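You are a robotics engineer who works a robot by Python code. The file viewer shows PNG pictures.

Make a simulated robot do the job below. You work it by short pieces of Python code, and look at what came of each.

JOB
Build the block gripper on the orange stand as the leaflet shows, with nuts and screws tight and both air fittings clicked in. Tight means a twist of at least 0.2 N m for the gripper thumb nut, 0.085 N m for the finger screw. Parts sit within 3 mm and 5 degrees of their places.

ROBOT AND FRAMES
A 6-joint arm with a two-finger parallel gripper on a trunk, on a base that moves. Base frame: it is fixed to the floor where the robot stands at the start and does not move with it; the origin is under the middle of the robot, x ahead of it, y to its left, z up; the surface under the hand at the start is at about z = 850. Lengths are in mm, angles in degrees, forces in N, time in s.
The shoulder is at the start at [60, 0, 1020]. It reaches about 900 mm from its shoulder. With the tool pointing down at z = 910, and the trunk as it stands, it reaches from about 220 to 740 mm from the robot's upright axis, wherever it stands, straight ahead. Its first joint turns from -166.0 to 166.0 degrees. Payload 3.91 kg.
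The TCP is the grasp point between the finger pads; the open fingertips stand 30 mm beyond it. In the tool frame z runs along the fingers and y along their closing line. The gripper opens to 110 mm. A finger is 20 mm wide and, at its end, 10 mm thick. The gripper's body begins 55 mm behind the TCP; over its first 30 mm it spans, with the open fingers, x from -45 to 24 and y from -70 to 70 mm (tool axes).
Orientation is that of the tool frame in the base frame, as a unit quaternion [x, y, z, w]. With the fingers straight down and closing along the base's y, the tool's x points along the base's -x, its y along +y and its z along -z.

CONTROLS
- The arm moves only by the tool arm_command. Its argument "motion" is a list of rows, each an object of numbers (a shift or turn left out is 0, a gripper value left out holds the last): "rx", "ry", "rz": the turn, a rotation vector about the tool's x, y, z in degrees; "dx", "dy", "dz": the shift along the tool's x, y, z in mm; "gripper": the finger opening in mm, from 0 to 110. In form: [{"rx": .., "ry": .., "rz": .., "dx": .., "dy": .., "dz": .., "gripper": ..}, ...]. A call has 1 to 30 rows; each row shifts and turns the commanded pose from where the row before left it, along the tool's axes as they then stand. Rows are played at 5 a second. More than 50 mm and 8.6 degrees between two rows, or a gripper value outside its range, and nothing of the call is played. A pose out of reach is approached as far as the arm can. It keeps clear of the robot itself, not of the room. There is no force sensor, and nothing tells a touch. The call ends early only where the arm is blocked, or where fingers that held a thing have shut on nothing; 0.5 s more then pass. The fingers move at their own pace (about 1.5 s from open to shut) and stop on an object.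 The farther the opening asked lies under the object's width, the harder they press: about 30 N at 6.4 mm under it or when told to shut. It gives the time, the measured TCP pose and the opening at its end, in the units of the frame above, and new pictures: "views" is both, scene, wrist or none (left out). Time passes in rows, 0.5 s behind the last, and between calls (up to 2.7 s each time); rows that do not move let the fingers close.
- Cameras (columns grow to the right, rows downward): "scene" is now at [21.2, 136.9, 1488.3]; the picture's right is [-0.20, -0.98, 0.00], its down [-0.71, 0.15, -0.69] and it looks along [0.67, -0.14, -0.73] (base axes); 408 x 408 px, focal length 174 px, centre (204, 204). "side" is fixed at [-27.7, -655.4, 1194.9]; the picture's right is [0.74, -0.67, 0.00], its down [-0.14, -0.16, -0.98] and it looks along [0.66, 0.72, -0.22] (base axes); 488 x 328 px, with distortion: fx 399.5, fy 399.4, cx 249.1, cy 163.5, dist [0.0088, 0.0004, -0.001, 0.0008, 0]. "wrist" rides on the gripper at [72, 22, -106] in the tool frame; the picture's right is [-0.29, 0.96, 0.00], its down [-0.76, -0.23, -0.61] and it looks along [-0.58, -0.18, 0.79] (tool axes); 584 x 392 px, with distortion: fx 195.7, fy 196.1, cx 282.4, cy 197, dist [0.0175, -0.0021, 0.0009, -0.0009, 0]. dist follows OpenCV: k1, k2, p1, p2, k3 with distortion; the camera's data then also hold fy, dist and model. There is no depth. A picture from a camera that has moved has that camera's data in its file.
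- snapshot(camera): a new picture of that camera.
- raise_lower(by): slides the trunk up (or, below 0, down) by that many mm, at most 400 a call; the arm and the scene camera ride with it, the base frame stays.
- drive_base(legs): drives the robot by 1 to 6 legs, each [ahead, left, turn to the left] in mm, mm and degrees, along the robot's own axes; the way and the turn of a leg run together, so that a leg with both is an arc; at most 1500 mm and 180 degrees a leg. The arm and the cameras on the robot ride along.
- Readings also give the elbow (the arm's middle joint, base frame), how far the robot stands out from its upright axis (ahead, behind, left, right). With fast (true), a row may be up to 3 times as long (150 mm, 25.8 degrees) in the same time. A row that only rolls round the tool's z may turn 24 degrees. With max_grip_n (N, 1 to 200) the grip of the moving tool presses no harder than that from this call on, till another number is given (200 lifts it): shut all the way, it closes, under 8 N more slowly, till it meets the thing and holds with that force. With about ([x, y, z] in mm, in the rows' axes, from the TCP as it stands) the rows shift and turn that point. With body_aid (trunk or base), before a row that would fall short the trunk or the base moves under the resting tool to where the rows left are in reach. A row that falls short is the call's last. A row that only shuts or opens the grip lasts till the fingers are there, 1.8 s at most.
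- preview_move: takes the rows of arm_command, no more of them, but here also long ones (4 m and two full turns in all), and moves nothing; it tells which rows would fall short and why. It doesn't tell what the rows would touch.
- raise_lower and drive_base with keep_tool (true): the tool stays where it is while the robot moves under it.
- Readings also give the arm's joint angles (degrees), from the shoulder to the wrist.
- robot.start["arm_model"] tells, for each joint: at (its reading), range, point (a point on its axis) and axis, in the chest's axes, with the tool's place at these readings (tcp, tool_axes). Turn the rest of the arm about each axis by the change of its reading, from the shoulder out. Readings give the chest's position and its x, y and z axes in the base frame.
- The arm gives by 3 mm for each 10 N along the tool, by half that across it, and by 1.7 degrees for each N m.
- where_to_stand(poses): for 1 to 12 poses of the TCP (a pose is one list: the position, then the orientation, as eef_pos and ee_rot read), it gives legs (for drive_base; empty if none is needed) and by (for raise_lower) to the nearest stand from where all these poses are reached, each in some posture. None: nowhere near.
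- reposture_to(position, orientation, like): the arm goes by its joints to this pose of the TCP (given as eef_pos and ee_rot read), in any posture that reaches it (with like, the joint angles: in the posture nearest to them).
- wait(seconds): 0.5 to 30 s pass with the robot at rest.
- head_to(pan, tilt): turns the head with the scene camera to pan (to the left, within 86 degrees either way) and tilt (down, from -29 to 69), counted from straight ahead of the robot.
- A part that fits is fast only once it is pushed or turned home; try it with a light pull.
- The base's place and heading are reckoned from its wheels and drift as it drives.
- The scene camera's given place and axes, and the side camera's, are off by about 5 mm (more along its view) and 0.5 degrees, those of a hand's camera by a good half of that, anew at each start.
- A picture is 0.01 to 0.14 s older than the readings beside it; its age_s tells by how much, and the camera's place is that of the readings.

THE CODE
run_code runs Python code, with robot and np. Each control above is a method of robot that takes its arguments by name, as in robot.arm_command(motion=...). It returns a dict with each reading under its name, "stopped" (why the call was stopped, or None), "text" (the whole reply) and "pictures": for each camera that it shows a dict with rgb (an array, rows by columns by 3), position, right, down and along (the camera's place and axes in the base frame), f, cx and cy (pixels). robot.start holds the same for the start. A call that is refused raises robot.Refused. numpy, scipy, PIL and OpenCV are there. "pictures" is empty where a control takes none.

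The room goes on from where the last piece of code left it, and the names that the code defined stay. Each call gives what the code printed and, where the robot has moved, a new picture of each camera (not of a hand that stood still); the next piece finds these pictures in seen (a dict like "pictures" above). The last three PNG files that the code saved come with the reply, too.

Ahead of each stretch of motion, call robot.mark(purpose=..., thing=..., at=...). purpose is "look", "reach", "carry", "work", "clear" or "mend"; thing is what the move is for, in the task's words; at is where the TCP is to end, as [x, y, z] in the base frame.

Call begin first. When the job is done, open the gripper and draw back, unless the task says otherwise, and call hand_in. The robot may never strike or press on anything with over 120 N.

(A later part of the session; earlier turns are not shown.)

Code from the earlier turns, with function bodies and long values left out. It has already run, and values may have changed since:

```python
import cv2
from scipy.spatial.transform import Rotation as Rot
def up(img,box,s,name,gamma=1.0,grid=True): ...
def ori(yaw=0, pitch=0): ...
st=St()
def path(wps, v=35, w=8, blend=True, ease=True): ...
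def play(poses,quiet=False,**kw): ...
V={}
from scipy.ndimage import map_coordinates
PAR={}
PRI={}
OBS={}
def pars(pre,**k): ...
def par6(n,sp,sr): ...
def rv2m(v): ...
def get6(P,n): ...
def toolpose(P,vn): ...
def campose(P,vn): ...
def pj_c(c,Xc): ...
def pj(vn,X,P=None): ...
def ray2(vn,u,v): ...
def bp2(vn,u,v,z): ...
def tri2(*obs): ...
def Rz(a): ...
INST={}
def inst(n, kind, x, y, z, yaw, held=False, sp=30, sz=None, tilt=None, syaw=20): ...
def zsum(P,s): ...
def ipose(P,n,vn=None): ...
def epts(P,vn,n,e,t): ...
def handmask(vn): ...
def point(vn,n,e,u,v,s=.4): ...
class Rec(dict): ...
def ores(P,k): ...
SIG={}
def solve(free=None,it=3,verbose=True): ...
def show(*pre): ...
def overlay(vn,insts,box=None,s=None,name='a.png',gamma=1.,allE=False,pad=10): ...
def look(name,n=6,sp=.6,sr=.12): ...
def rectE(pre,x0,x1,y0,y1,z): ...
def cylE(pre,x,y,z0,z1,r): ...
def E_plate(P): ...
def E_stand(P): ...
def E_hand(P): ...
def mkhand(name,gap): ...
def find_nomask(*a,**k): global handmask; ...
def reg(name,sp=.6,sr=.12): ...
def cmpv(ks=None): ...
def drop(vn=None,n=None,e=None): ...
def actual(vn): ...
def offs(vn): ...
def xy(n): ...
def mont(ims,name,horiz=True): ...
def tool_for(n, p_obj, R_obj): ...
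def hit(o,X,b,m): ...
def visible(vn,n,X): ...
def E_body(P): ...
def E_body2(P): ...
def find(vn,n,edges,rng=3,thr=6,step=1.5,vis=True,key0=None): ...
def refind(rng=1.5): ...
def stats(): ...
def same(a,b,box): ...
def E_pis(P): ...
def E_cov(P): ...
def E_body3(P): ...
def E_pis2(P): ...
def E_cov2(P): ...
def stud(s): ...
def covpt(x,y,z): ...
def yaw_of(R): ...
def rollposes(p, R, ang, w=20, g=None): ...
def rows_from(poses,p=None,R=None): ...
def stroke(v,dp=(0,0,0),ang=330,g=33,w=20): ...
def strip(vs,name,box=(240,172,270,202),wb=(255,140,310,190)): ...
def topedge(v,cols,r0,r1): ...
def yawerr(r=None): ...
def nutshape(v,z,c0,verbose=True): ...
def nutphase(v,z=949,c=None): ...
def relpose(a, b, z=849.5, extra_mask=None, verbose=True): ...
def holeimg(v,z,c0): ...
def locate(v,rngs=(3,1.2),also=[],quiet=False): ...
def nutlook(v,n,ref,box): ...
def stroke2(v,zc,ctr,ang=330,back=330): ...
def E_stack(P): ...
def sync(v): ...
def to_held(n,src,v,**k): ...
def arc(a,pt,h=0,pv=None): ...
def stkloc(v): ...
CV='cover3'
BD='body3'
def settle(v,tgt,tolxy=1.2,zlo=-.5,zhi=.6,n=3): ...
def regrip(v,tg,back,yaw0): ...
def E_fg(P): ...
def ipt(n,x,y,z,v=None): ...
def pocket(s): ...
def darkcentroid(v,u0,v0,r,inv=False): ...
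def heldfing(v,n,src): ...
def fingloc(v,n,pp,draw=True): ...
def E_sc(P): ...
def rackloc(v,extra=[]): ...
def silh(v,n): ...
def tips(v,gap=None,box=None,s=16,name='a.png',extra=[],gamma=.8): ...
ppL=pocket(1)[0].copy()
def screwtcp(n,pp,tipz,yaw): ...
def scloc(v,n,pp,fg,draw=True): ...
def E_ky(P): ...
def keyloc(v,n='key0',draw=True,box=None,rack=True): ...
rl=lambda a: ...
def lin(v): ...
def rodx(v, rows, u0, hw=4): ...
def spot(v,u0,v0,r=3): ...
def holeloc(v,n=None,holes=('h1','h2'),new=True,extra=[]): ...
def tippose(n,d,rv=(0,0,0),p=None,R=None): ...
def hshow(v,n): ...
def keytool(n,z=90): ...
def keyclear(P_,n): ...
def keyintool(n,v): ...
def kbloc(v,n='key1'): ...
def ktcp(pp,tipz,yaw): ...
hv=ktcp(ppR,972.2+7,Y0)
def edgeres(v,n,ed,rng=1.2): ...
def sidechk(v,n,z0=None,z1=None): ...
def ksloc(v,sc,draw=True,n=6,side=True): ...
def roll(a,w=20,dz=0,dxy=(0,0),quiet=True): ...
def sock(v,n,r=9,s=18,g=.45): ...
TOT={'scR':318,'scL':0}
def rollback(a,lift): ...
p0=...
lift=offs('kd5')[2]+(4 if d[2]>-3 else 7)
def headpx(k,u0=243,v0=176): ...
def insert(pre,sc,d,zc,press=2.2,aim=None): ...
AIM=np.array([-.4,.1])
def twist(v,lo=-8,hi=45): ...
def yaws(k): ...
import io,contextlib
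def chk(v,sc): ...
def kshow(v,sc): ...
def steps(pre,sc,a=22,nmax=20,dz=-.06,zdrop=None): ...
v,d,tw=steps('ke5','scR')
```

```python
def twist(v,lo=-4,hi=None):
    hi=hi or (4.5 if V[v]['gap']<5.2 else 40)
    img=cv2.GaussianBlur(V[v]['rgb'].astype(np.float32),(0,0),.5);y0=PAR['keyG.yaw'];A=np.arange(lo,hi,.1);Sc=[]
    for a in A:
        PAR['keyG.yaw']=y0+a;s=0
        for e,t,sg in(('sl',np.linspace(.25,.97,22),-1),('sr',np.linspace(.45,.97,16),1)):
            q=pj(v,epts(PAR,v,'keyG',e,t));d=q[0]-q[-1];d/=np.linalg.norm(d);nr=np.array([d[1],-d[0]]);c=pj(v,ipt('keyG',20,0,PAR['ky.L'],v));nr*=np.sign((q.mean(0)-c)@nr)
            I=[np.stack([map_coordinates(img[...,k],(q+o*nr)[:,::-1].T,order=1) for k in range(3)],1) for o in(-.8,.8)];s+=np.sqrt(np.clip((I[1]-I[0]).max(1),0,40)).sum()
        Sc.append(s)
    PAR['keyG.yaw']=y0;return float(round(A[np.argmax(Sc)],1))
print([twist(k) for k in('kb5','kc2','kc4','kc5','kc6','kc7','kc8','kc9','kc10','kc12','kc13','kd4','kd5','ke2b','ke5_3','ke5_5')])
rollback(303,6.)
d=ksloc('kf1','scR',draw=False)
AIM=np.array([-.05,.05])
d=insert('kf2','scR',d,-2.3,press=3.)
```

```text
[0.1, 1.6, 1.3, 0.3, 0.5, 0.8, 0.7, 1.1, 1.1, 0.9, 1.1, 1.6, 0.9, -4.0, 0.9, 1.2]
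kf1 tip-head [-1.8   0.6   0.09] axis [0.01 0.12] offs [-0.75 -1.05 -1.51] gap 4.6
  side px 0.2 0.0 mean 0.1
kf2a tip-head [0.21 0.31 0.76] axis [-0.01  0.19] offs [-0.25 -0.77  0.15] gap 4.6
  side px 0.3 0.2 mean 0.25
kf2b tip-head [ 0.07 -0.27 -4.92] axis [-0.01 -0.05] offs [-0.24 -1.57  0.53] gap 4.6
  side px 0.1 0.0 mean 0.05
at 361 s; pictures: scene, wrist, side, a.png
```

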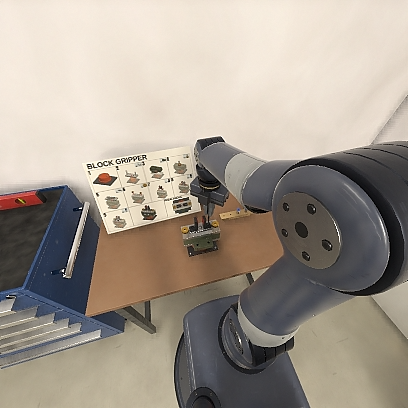

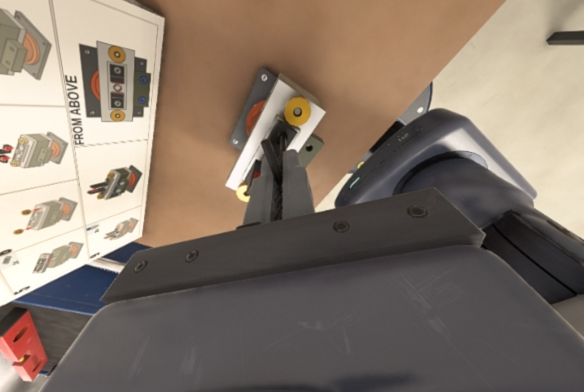

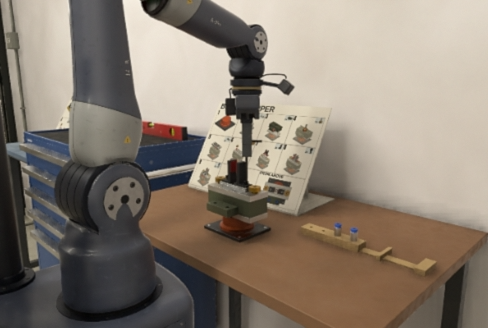

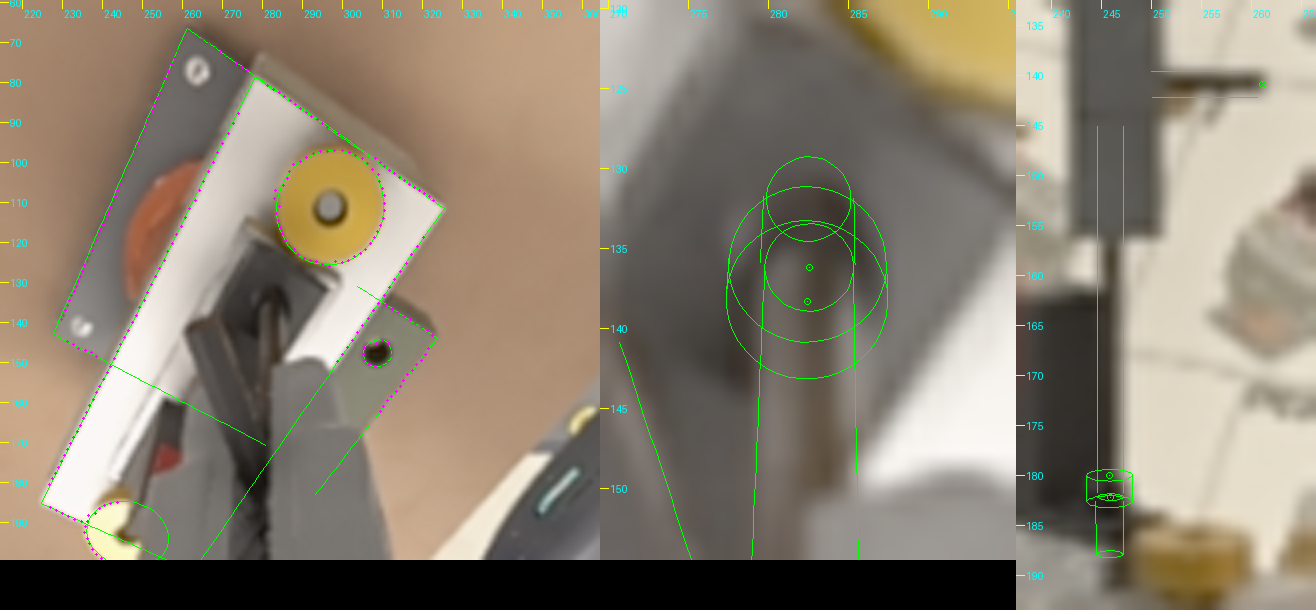

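```python
def steps(pre,sc,a=15,nmax=30,dz=-.04,dz0=0):
    for i in range(nmax):
        b=min(a,169-st.last['joint angles'][6])
        if b<5: break
        roll(b,23,dz=dz+(dz0 if i==0 else 0));TOT[sc]+=b;v=pre+'_%d'%i;d,tw=chk(v,sc)
        if tw>2.2 or tw<-1 or V[v]['gap']>4.95 or yaws(v).mean()>.38: break
    kshow(v,sc);return v,d,tw
v,d,tw=steps('kf3','scR',dz0=-2.)
```

```text
kf3_0 tot 982.4 J7 -119.0 tip [ 0.37 -0.02 -4.93] tilt [0.24 0.07] press 2.6 gap 4.6 twist 1.7 yaw [ 0.13 -0.01  0.13]
kf3_1 tot 997.4 J7 -103.5 tip [ 0.56 -0.07 -4.08] tilt [-0.03  0.3 ] press 3.5 gap 4.6 twist 1.6 yaw [-0.1  -0.14 -0.11]
kf3_2 tot 1012.4 J7 -89.1 tip [ 0.52 -0.15 -4.77] tilt [-0.18 -0.07] press 2.8 gap 4.6 twist 0.6 yaw [ 0.15 -0.01  0.11]
kf3_3 tot 1027.4 J7 -73.7 tip [ 0.56 -0.15 -5.23] tilt [-0.16  0.02] press 2.4 gap 4.6 twist 0.4 yaw [-0.23 -0.09 -0.2 ]
kf3_4 tot 1042.4 J7 -59.0 tip [ 0.87 -0.11 -5.59] tilt [0.33 0.07] press 2.1 gap 4.6 twist 0.3 yaw [0.1  0.16 0.09]
kf3_5 tot 1057.4 J7 -43.6 tip [ 1.12 -0.16 -5.9 ] tilt [0.04 0.11] press 1.8 gap 4.6 twist 0.3 yaw [-0.15 -0.03 -0.1 ]
kf3_6 tot 1072.4 J7 -29.0 tip [ 0.85 -0.28 -5.69] tilt [0.08 0.09] press 2.0 gap 4.6 twist 0.8 yaw [0.21 0.15 0.23]
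kf3_7 tot 1087.4 J7 -13.9 tip [ 0.91 -0.22 -5.75] tilt [ 0.32 -0.14] press 2.0 gap 4.6 twist 0.4 yaw [-0.16 -0.21 -0.13]
kf3_8 tot 1102.4 J7 1.2 tip [ 0.88 -0.37 -5.76] tilt [ 0.23 -0.07] press 2.1 gap 4.6 twist 0.3 yaw [-0.06  0.02  0.  ]
kf3_9 tot 1117.4 J7 16.1 tip [ 1.07 -0.25 -6.06] tilt [-0.    0.04] press 1.8 gap 4.6 twist 0.7 yaw [0.12 0.22 0.19]
kf3_10 tot 1132.4 J7 31.0 tip [ 0.98 -0.49 -5.93] tilt [0.04 0.05] press 2.0 gap 4.6 twist 1.5 yaw [0.13 0.16 0.24]
kf3_11 tot 1147.4 J7 46.3 tip [ 0.98 -0.6  -5.74] tilt [-0.17 -0.05] press 2.2 gap 4.6 twist 1.3 yaw [-0.14 -0.12  0.03]
kf3_12 tot 1162.4 J7 60.8 tip [ 0.63 -0.81 -5.97] tilt [-0.13  0.01] press 2.0 gap 4.6 twist 1.5 yaw [0.24 0.24 0.42]
kf3_13 tot 1177.4 J7 76.0 tip [ 0.59 -0.83 -5.59] tilt [-0.05  0.06] press 2.4 gap 4.6 twist 1.3 yaw [0.04 0.02 0.17]
kf3_14 tot 1192.4 J7 90.8 tip [ 0.57 -0.94 -5.62] tilt [-0.08 -0.02] press 2.4 gap 4.6 twist 0.8 yaw [-0.03  0.08  0.15]
kf3_15 tot 1207.4 J7 105.7 tip [ 0.24 -1.1  -5.91] tilt [-0.06 -0.24] press 2.2 gap 4.6 twist 1.0 yaw [-0.05 -0.09  0.05]
kf3_16 tot 1222.4 J7 120.9 tip [ 0.15 -1.03 -5.53] tilt [0.05 0.06] press 2.6 gap 4.6 twist 1.3 yaw [0.05 0.06 0.05]
kf3_17 tot 1237.4 J7 135.8 tip [ 0.08 -1.11 -5.61] tilt [-0.09  0.04] press 2.6 gap 4.6 twist 1.0 yaw [0.1  0.07 0.2 ]
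kf3_18 tot 1252.4 J7 150.6 tip [-0.22 -0.95 -5.32] tilt [-0.04 -0.13] press 2.9 gap 4.6 twist 1.4 yaw [ 0.04 -0.07  0.08]
kf3_19 tot 1267.4 J7 165.3 tip [-0.58 -0.71 -5.66] tilt [-0.03 -0.28] press 2.6 gap 4.6 twist 1.4 yaw [0.25 0.27 0.23]
at 373 s; pictures: scene, wrist, side, a.png
```

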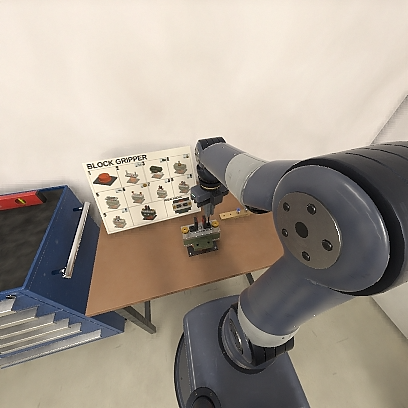

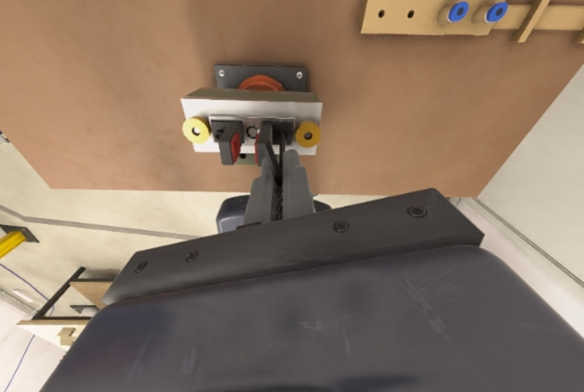

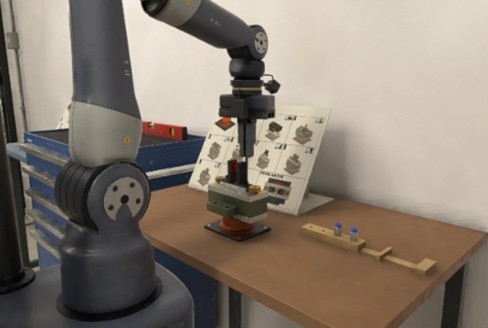

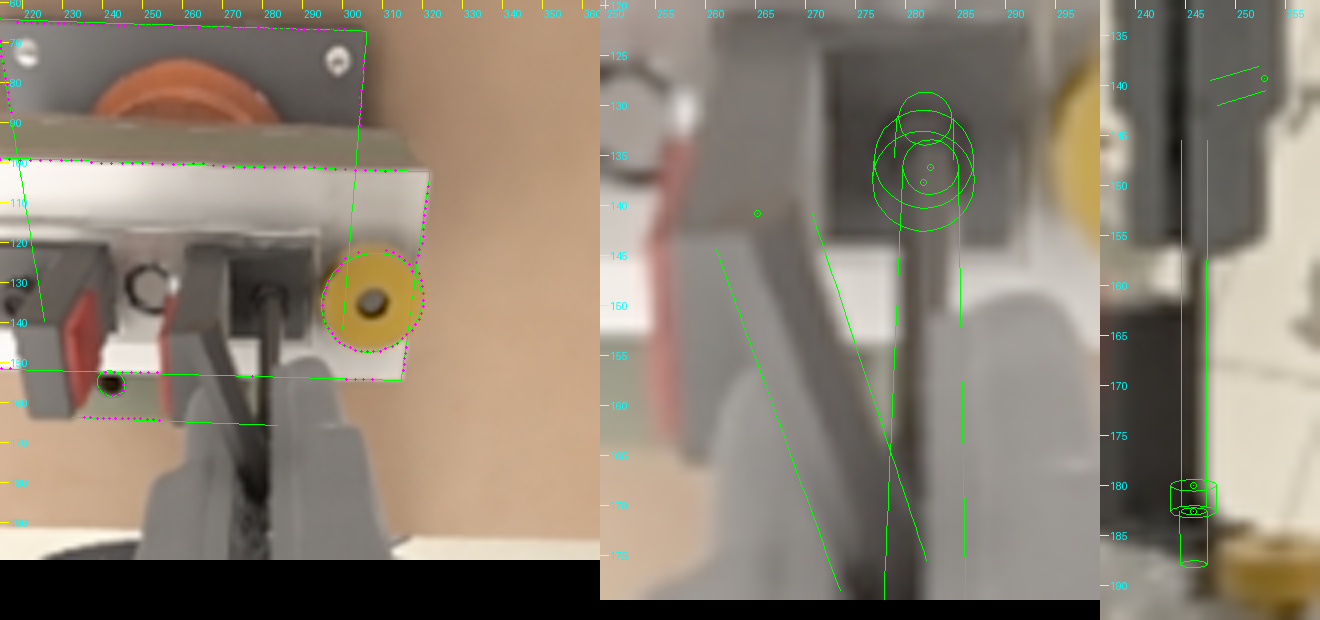

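```python
rollback(303,8.5)
d=ksloc('kg1','scR',draw=False);headpx('kg1')
AIM=np.array([-.15,0.])
d=insert('kg2','scR',d,-2.6,press=4.3)
if d[2]<-4.8: v,d,tw=steps('kg3','scR',a=18)
```

```text
kg1 tip-head [ 1.13 -0.66  0.97] axis [0.   0.16] offs [ 0.88 -1.63  0.72] gap 4.6
  side px 0.1 0.4 mean 0.25
kg1
[[ 12  11  11  11  10  10  10  12  13  17]
 [ 12  11  11  11  10   8   7   7  10  16]
 [ 11  10  10  10  10   6   4   4  10  18]
 [  7   6   5   8  18  12   4   3   9  16]
 [ 27  27  26  29  44  40  25  14  12  15]
 [ 70  70  69  68  80  78  65  41  22  16]
 [ 99  99  99  98 100 100  97  71  33  24]]
kg2a tip-head [-0.69  0.14 -1.67] axis [0.03 0.1 ] offs [ 0.19 -1.48  0.25] gap 4.6
  side px 0.4 0.4 mean 0.4
kg2b tip-head [-0.56  0.27 -5.36] axis [-0.01 -0.19] offs [-0.07 -1.71  1.78] gap 4.6
  side px 0.4 0.3 mean 0.35
kg3_0 tot 1285.4 J7 -119.1 tip [-0.23  0.41 -5.49] tilt [ 0.11 -0.31] press 1.7 gap 4.6 twist 1.8 yaw [-0.24 -0.22 -0.18]
kg3_1 tot 1303.4 J7 -101.3 tip [ 0.05  0.48 -5.58] tilt [ 0.04 -0.21] press 1.6 gap 4.6 twist 1.6 yaw [0.2  0.22 0.15]
kg3_2 tot 1321.4 J7 -83.0 tip [ 0.29  0.6  -5.93] tilt [-0.03 -0.43] press 1.3 gap 4.6 twist 0.6 yaw [-0.17 -0.17 -0.23]
kg3_3 tot 1339.4 J7 -64.8 tip [ 0.59  0.36 -6.02] tilt [-0.12 -0.3 ] press 1.3 gap 4.6 twist 0.6 yaw [-0.29 -0.31 -0.36]
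kg3_4 tot 1357.4 J7 -47.2 tip [ 0.7   0.38 -6.23] tilt [-0.09 -0.37] press 1.1 gap 4.6 twist 0.4 yaw [-0.1  -0.11 -0.13]
kg3_5 tot 1375.4 J7 -28.9 tip [ 0.8   0.07 -6.53] tilt [-0.13 -0.38] press 0.9 gap 4.6 twist 0.6 yaw [-0.29 -0.22 -0.25]
kg3_6 tot 1393.4 J7 -10.6 tip [ 1.08  0.16 -6.8 ] tilt [-0.23 -0.  ] press 0.6 gap 4.6 twist 0.5 yaw [-0.24 -0.22 -0.23]
kg3_7 tot 1411.4 J7 7.2 tip [ 0.83 -0.28 -6.64] tilt [-0.01 -0.2 ] press 0.8 gap 4.6 twist 1.2 yaw [-0.24 -0.17 -0.25]
kg3_8 tot 1429.4 J7 25.5 tip [ 0.7  -0.46 -6.68] tilt [-0.18  0.06] press 0.8 gap 4.6 twist 0.7 yaw [-0.33 -0.24 -0.21]
kg3_9 tot 1447.4 J7 43.3 tip [ 0.65 -0.48 -6.14] tilt [-0.11  0.01] press 1.4 gap 4.6 twist 1.4 yaw [-0.15 -0.22 -0.03]
kg3_10 tot 1465.4 J7 61.4 tip [ 0.57 -0.56 -6.47] tilt [-0.05  0.18] press 1.1 gap 4.6 twist 1.3 yaw [-0.07 -0.01  0.  ]
kg3_11 tot 1483.4 J7 78.9 tip [ 0.32 -0.94 -6.62] tilt [-0.23 -0.07] press 1.0 gap 4.6 twist 1.9 yaw [-0.03 -0.03 -0.  ]
kg3_12 tot 1501.4 J7 96.5 tip [ 0.61 -0.59 -6.04] tilt [-0.46 -0.15] press 1.6 gap 4.7 twist 4.1 yaw [0.31 0.24 0.45]
at 387 s; pictures: scene, wrist, side, a.png
```

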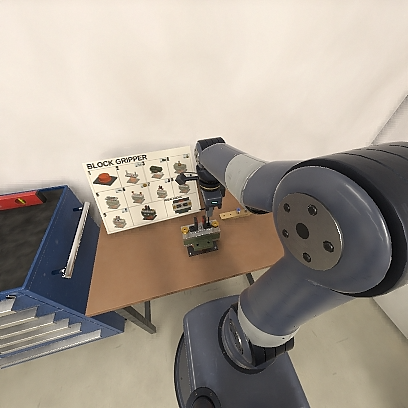

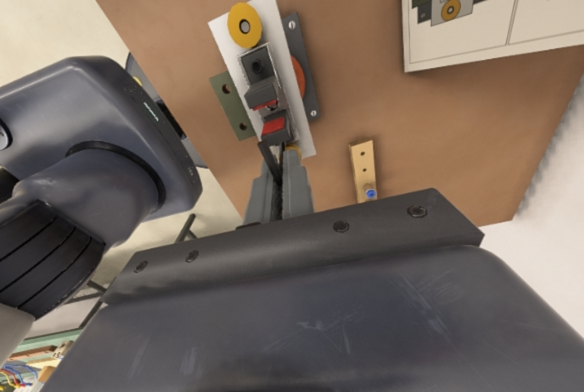

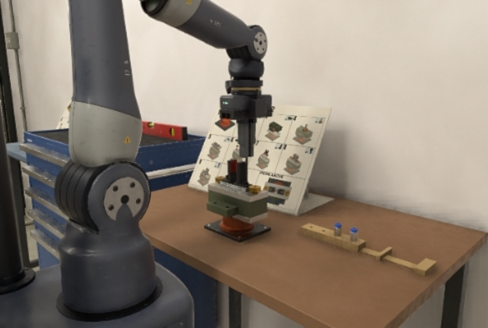

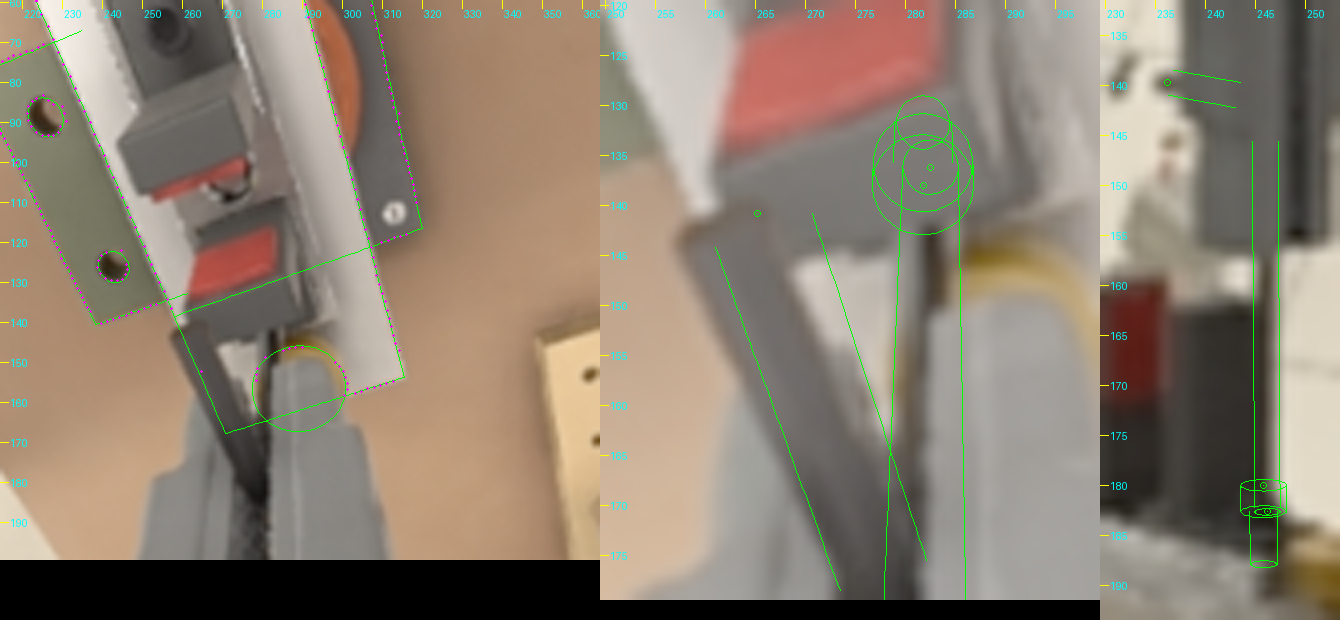

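```python
roll(3,23);TOT['scR']+=3;d,tw=chk('kg4','scR');print(twist('kg4',0,15),twist('kg3_12',0,15));kshow('kg4','scR')
mont([up(V[k]['rgb'],(245,125,315,225),6,None,.6) for k in('kg3_10','kg3_12','kg4')],'b.png')
```

```text
kg4 tot 1504.4 J7 99.3 tip [ 0.45 -0.54 -6.43] tilt [-0.81 -0.13] press 1.2 gap 4.7 twist 4.3 yaw [0.62 0.56 0.71]
4.3 4.1
at 387 s; pictures: scene, wrist, side, a.png, b.png
```

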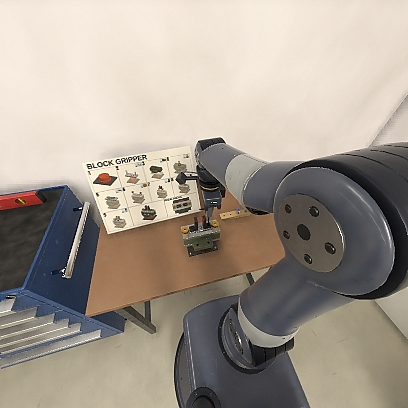

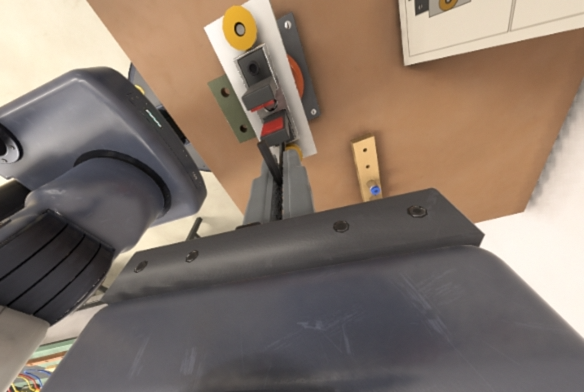

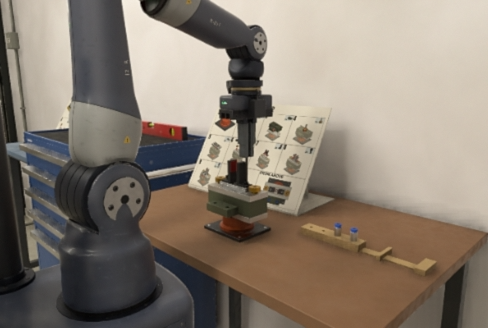

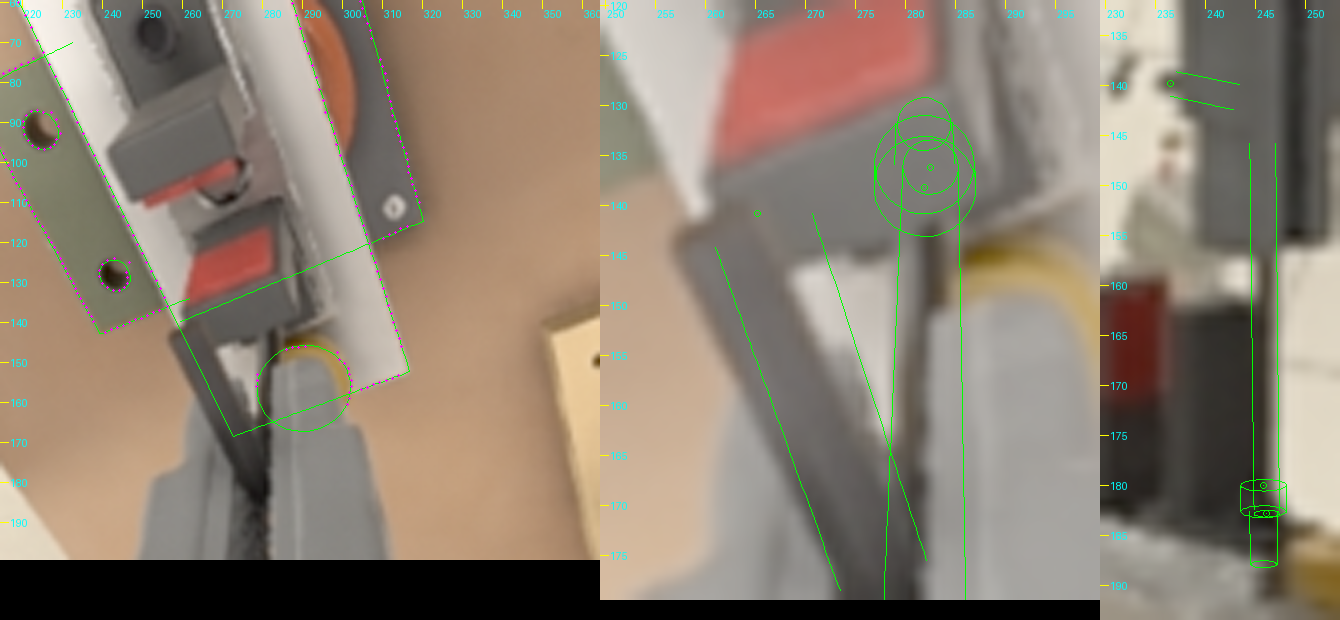

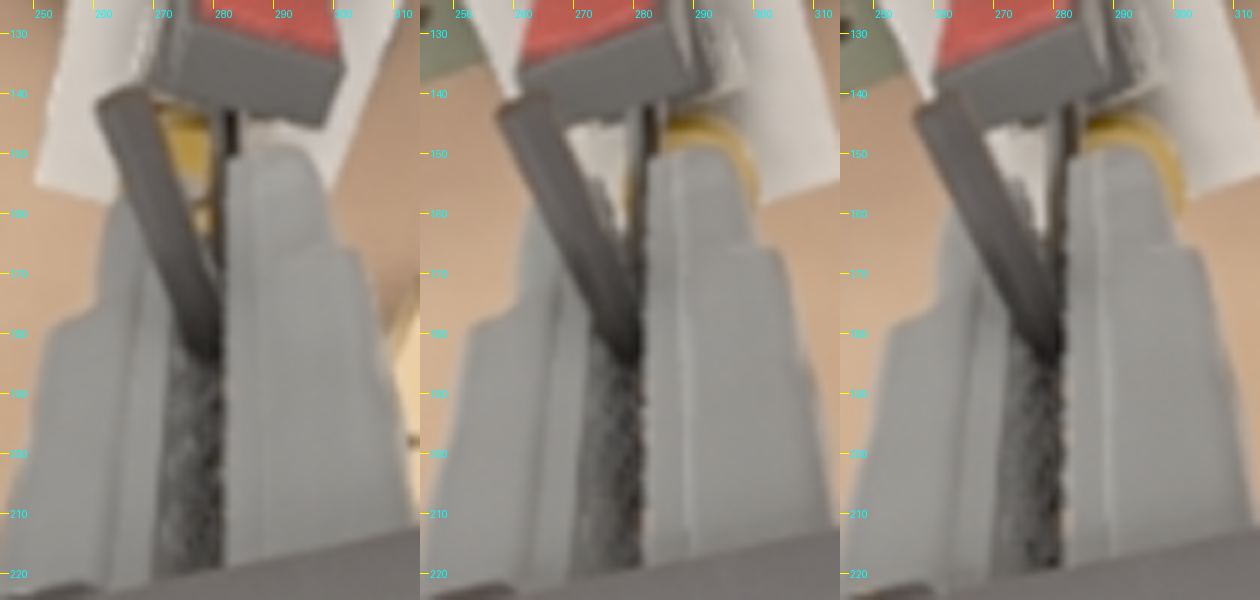

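```python
R1=st.R*Rot.from_euler('z',-5,degrees=True)
play([(st.p+[0,0,.5],R1,None),(st.p+[0,0,5],R1,None),(st.p+[0,-.5,14],R1,None)],quiet=True)
d,tw=chk('kg5','scR');headpx('kg5')
im1=mont([overlay('kg5',['keyG'],box=[250,110,310,180],s=9,name=None,allE=True,gamma=.5),overlay('kg5_s',['keyG','scR','scL'],s=10,name=None,allE=True,gamma=.7,pad=6)],'b.png')
assert d[2]>3 and abs(tw-1)<1.5
sync('kg5');y0=np.degrees(np.arctan2(*(-st.R.apply([1,0,0]))[1::-1]));print(y0)
YL=181.
hv=ktcp(ppL,PAR['scL.z']+6,YL);p0=st.p.copy()
robot.mark(purpose='carry',thing='hex key to the left finger screw',at=[float(x) for x in hv])
def flowroll(pts,ya,yb,v=18,f0=.1,f1=.8):
    P_=path([(p,st.R) for p in pts],v,8);n=len(P_);s=np.clip((np.arange(1,n+1)/n-f0)/(f1-f0),0,1);s=np.convolve(np.r_[0,s,1],[.25,.5,.25],'valid');s[-1]=1
    E0=st.R*ori(ya).inv()
    assert abs(np.diff(np.r_[0,s])*(yb-ya)).max()<23.9
    return [(p,st.R*Rot.from_euler('z',-(yb-ya)*k,degrees=True),None) for (p,_,_),k in zip(P_,s)]
P_=flowroll([p0+[2,-3,35],[548,-14,1118],[548,32,1118],hv+[2,3,35],hv],y0,YL,v=11,f0=.05,f1=.85);print(len(P_))
play(P_)
d=ksloc('kh1','scL');print(twist('kh1'))
```

```text
kg5 tot 1504.4 J7 94.9 tip [0.07 0.97 0.05] tilt [ 0.02 -0.4 ] press -6.3 gap 4.6 twist 2.0 yaw [0.01 0.02 0.37]
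kg5
[[ 12  12  11  10   8   9  14  14  17  38]
 [  9   9  10   8   6   7  13  10  11  26]
 [ 44  45  42  22  10   8  12   7  11  28]
 [ 99  99  92  61  46  29  19  19  16  23]
 [100 101 101  98  93  60  34  43  35  28]
 [ 98  98 100 101  99  68  43  57  52  37]
 [ 98  98  99 100  98  72  49  62  57  38]]
Traceback (most recent call last):
  File "code145", line 5, in <module>
    assert d[2]>3 and abs(tw-1)<1.5
           ^^^^^^^^^^^^^^^^^^^^^^^^
AssertionError
at 388 s; pictures: scene, wrist, side, b.png
```

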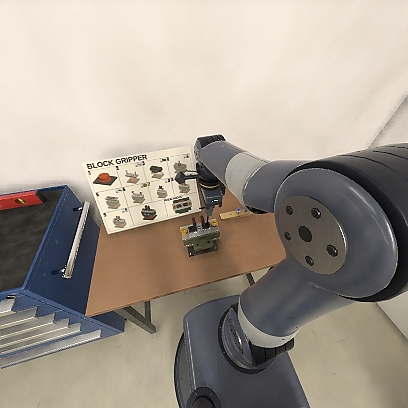

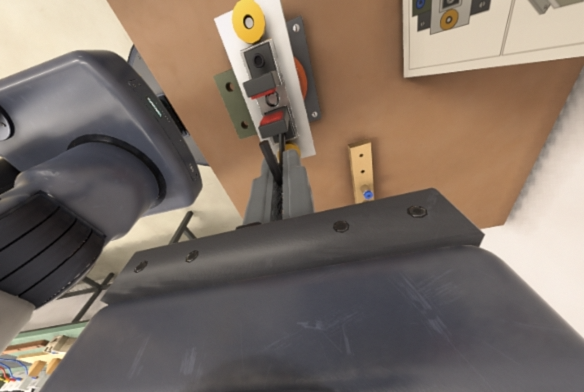

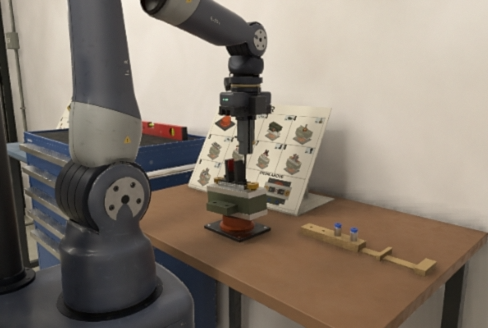

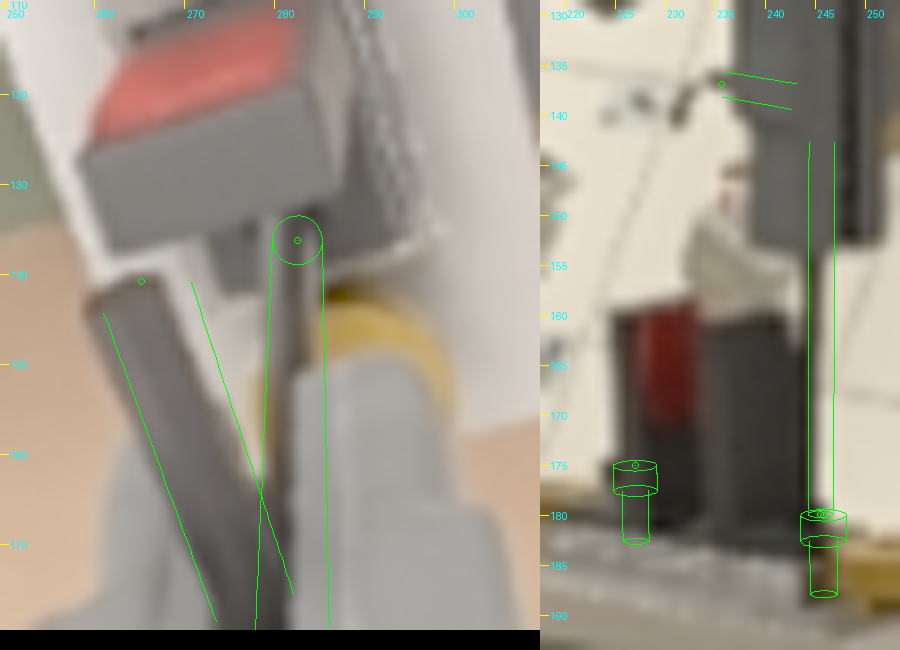

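```python
mont([up(V[k+'_s']['rgb'],(198,130,278,248),8,None,.7) for k in('kg4','kg5')],'a.png')
mont([up(V[k]['rgb'],(200,0,330,200),5,None,.7) for k in('kg3_12','kg5')],'b.png')
for k in('kg4','kg5'): print(V[k]['tp'],V[k]['cmdp'],V[k]['cp'],V[k]['J'],(V[k]['tR']*Rot.from_matrix(V[k]['cmdR']).inv()).as_rotvec(degrees=True))
```

```text
[ 538.8  -21.7 1054.9] [ 538.    -20.92 1053.81] [ 537.44  -22.3  1054.49] [-6.4, 7.6, 0.0, 98.8, 0.2, 72.9, 99.3] [ 0.14 -0.65  0.56]
[ 538.8  -20.  1061.8] [ 538.    -21.42 1067.81] [ 538.76  -21.17 1062.01] [-6.5, 7.4, 0.0, 97.8, 0.4, 74.8, 94.9] [0.4  0.09 0.02]
at 388 s; pictures: a.png, b.png
```

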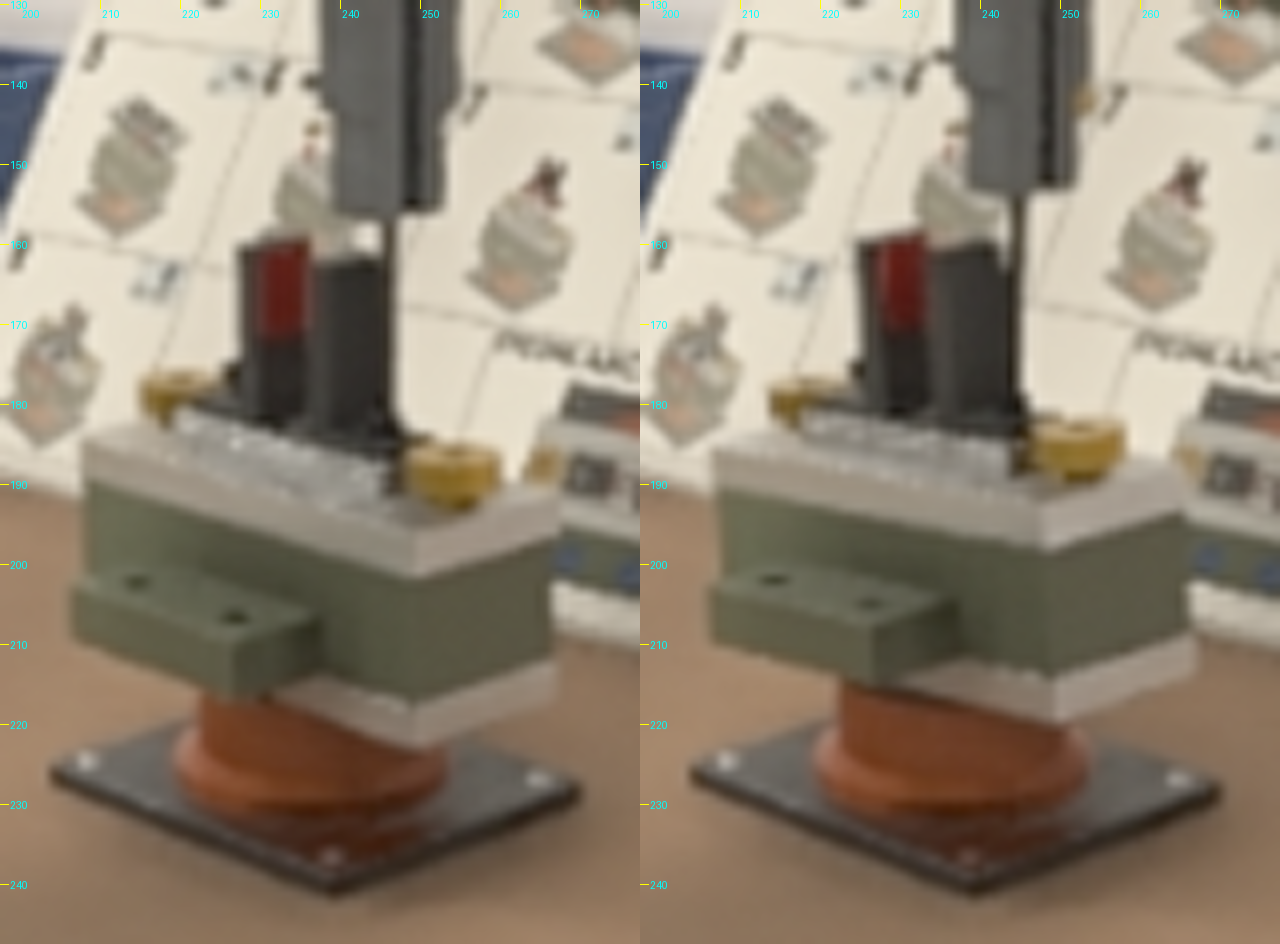

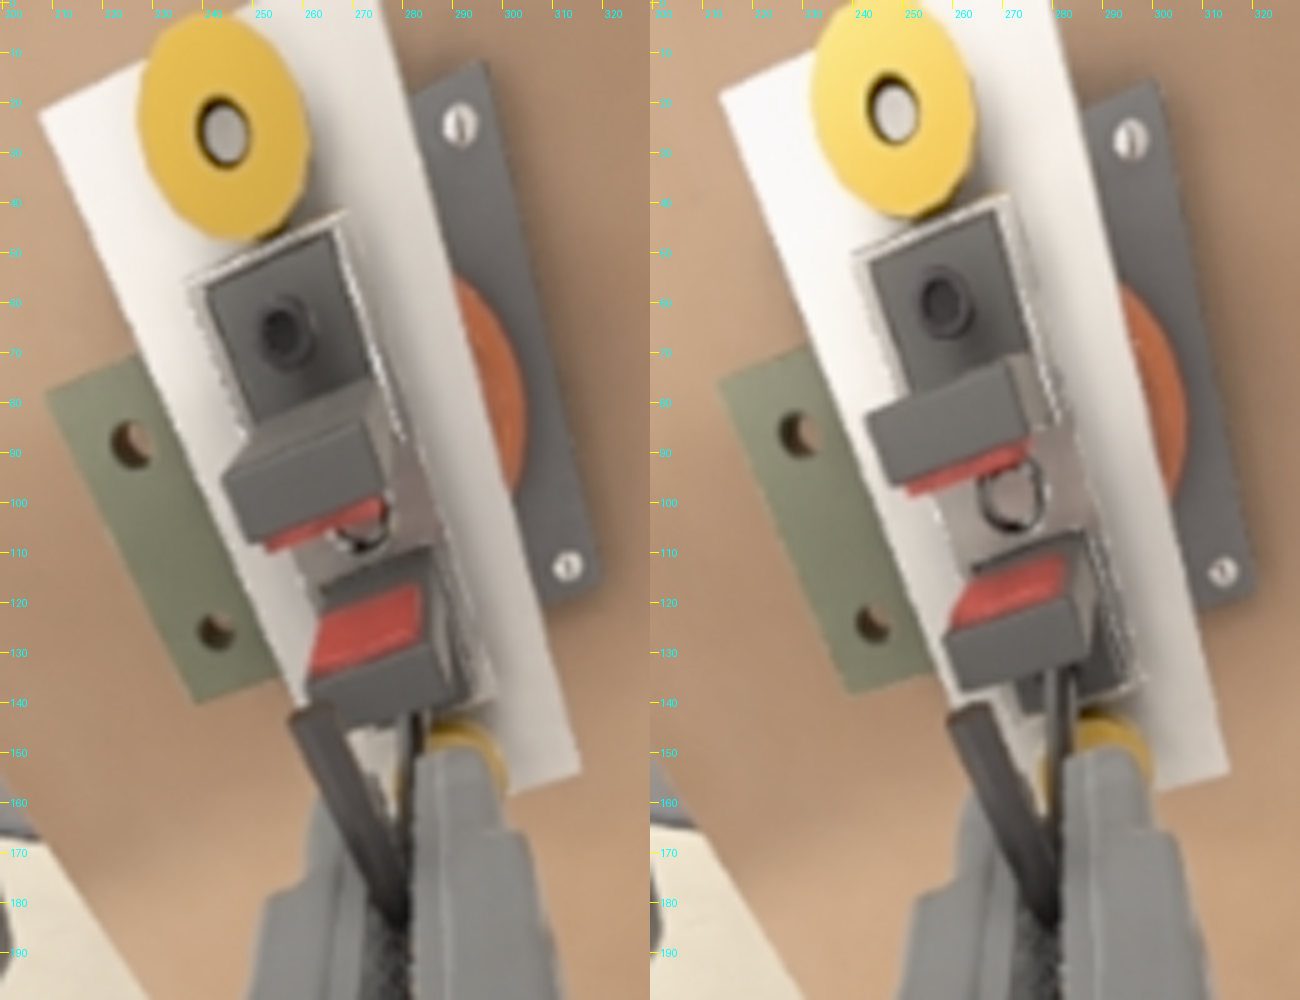

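```python
robot.mark(purpose='mend',thing='block gripper, lifted by the wedged hex key',at=[538.,-22.,1055.])
p0=st.p.copy()
play([(p0+[0,-.2,-4],st.R,None),(p0+[0,-.6,-8],st.R,None),(p0+[0,-1,-11],st.R,None),(p0+[0,-1.2,-13.5],st.R,None)])
d,tw=chk('kg6','scR')
mont([up(V[k+'_s']['rgb'],(198,130,278,248),8,None,.7) for k in('kg4','kg6')],'b.png');kshow('kg6','scR')
```

```text
t 389.0 pos [539.3, -23.9, 1057.6] err [ 1.3  -1.28  3.29] rot err [-0.56 -0.25 -0.22] gap 4.5 J [-6.5, 7.8, 0.0, 98.2, -0.5, 73.8, 95.3]  
kg6 tot 1504.4 J7 95.3 tip [ 0.52 -3.26 -3.69] tilt [-0.32  0.69] press 3.5 gap 4.5 twist 2.1 yaw [-0.19 -0.22 -0.16]
at 389 s; pictures: scene, wrist, side, b.png, a.png
```

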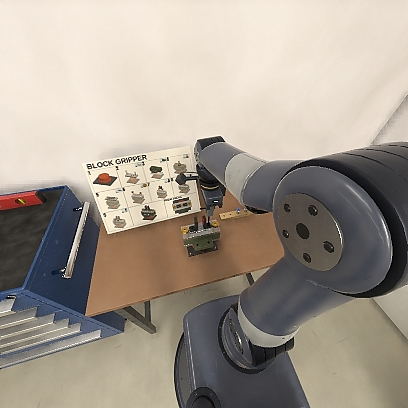

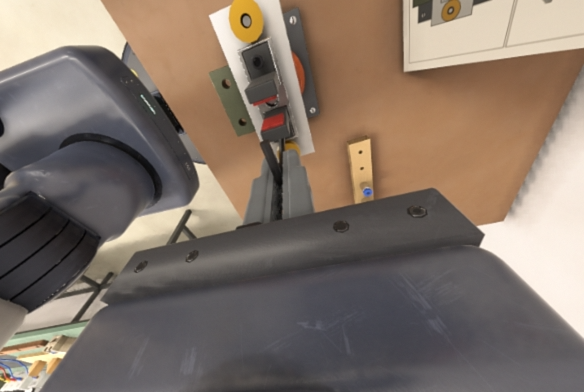

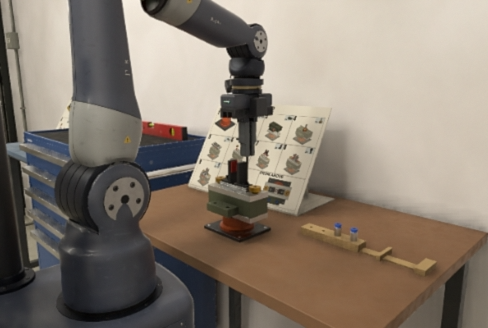

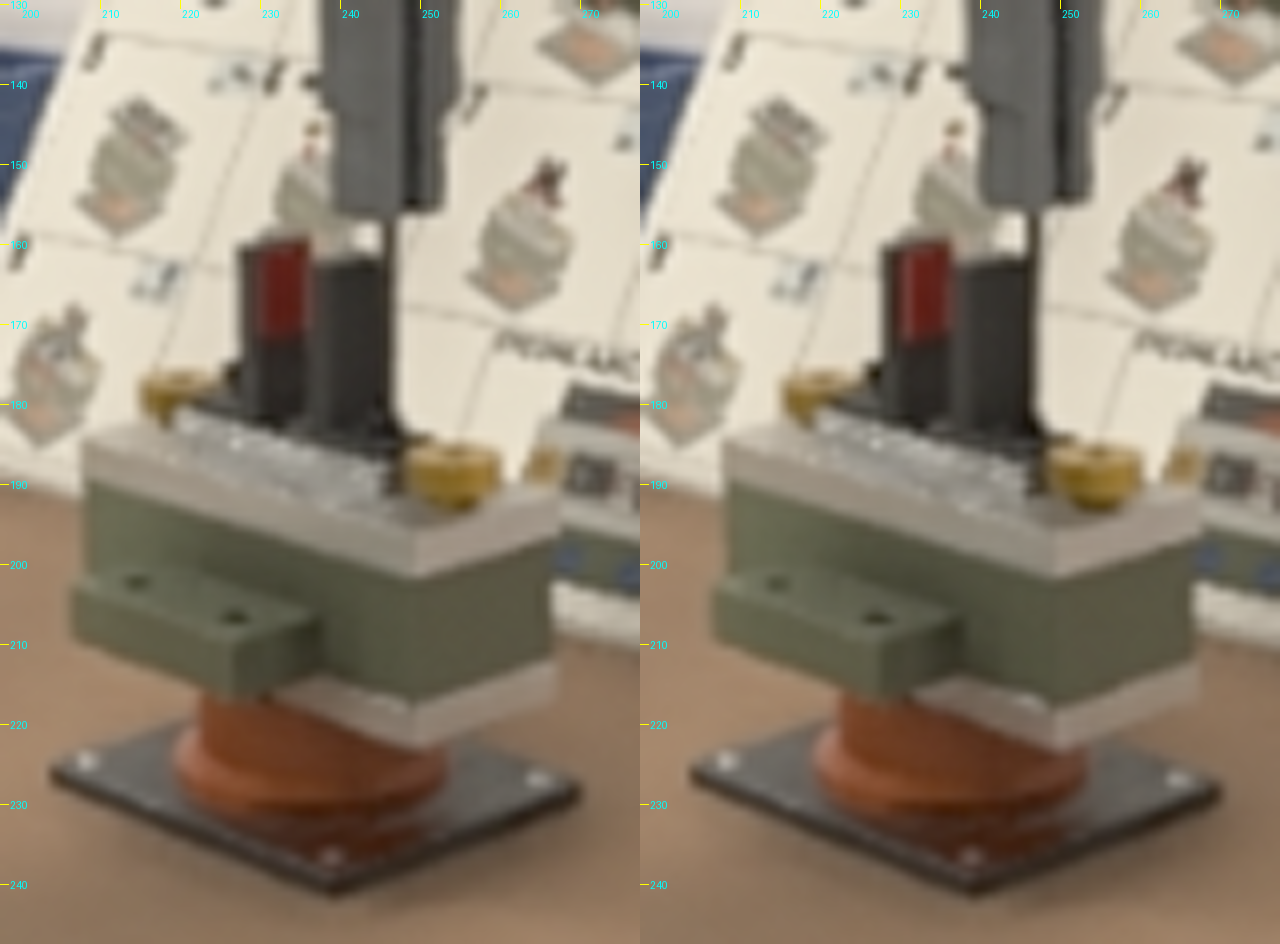

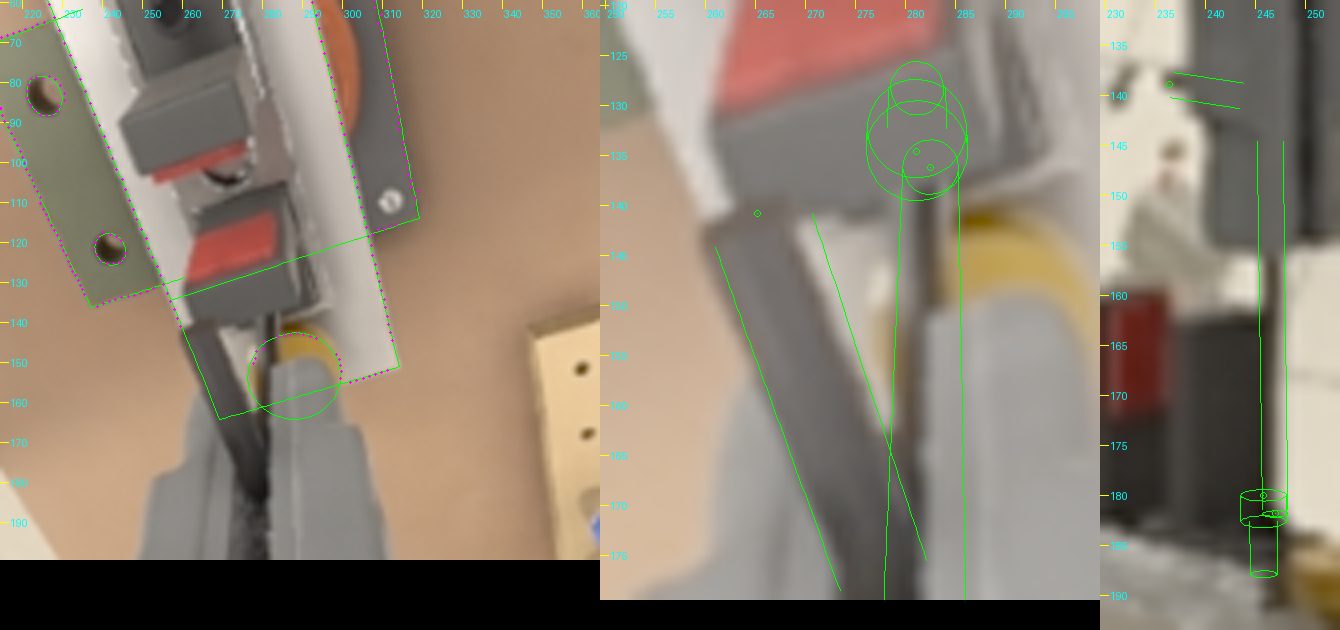

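```python
def keyfit(vs,name='keyT',tip=None):
    for k in [k for k in OBS if k[1]==name]: OBS.pop(k)
    inst(name,'key',PAR['keyG.x'],PAR['keyG.y'],PAR['keyG.z'],PAR['keyG.yaw'],held=True,sp=4,sz=3,tilt=4,syaw=3);INST[name]['R0']=INST['keyG']['R0'];PAR[name+'.ta']=PAR['keyG.ta'];PAR[name+'.tb']=PAR['keyG.tb']
    PRI[name+'.y']=(-.3,.4);PRI[name+'.ta']=(0,.3)
    for rng in(1.6,1.2,1):
        for v in vs:
            find(v,name,[('ll',.25,.5),('lr',.25,.5),('sl',.3,.95),('sr',.45,.95)],rng,vis=False)
            tz=ipose(PAR,name,v)[0][2];t0=max((1019-tz)/82.6,.05)
            find(v+'_s',name,[('ll',t0,.66),('lr',.25,.66)],rng,vis=False)
        if tip:
            for a in tip: point(a[0],name,*a[1:])
        solve([name+'.'],verbose=False)
    keyintool(name,vs[0]);print({k[len(name)+1:]:(round(float(PAR[k]),2),round(float(SIG[k]),2)) for k in PAR if k.startswith(name+'.')})
mont([up(V[k]['rgb'],(254,132,292,192),10,None,.6) for k in('kc10','kf3_14','kg5','kg6')],'a.png')
mont([up(V[k+'_s']['rgb'],(228,130,256,190),13,None,.7) for k in('kc10','kf3_14','kg5','kg6')],'b.png')
for k in('kc10','kf3_14','kg5','kg6'): print(actual(k)[0],pj(k+'_s',ipt('keyG',32.7,0,91.6,k)))
```

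```text
[ 537.71  -20.98 1061.47] [235.5  137.08]
[ 539.3   -22.3  1055.86] [235.44 139.73]
[ 539.    -21.   1061.54] [235.63 136.93]
[ 538.91  -23.55 1057.78] [236.45 139.01]
at 389 s; pictures: a.png, b.png
```

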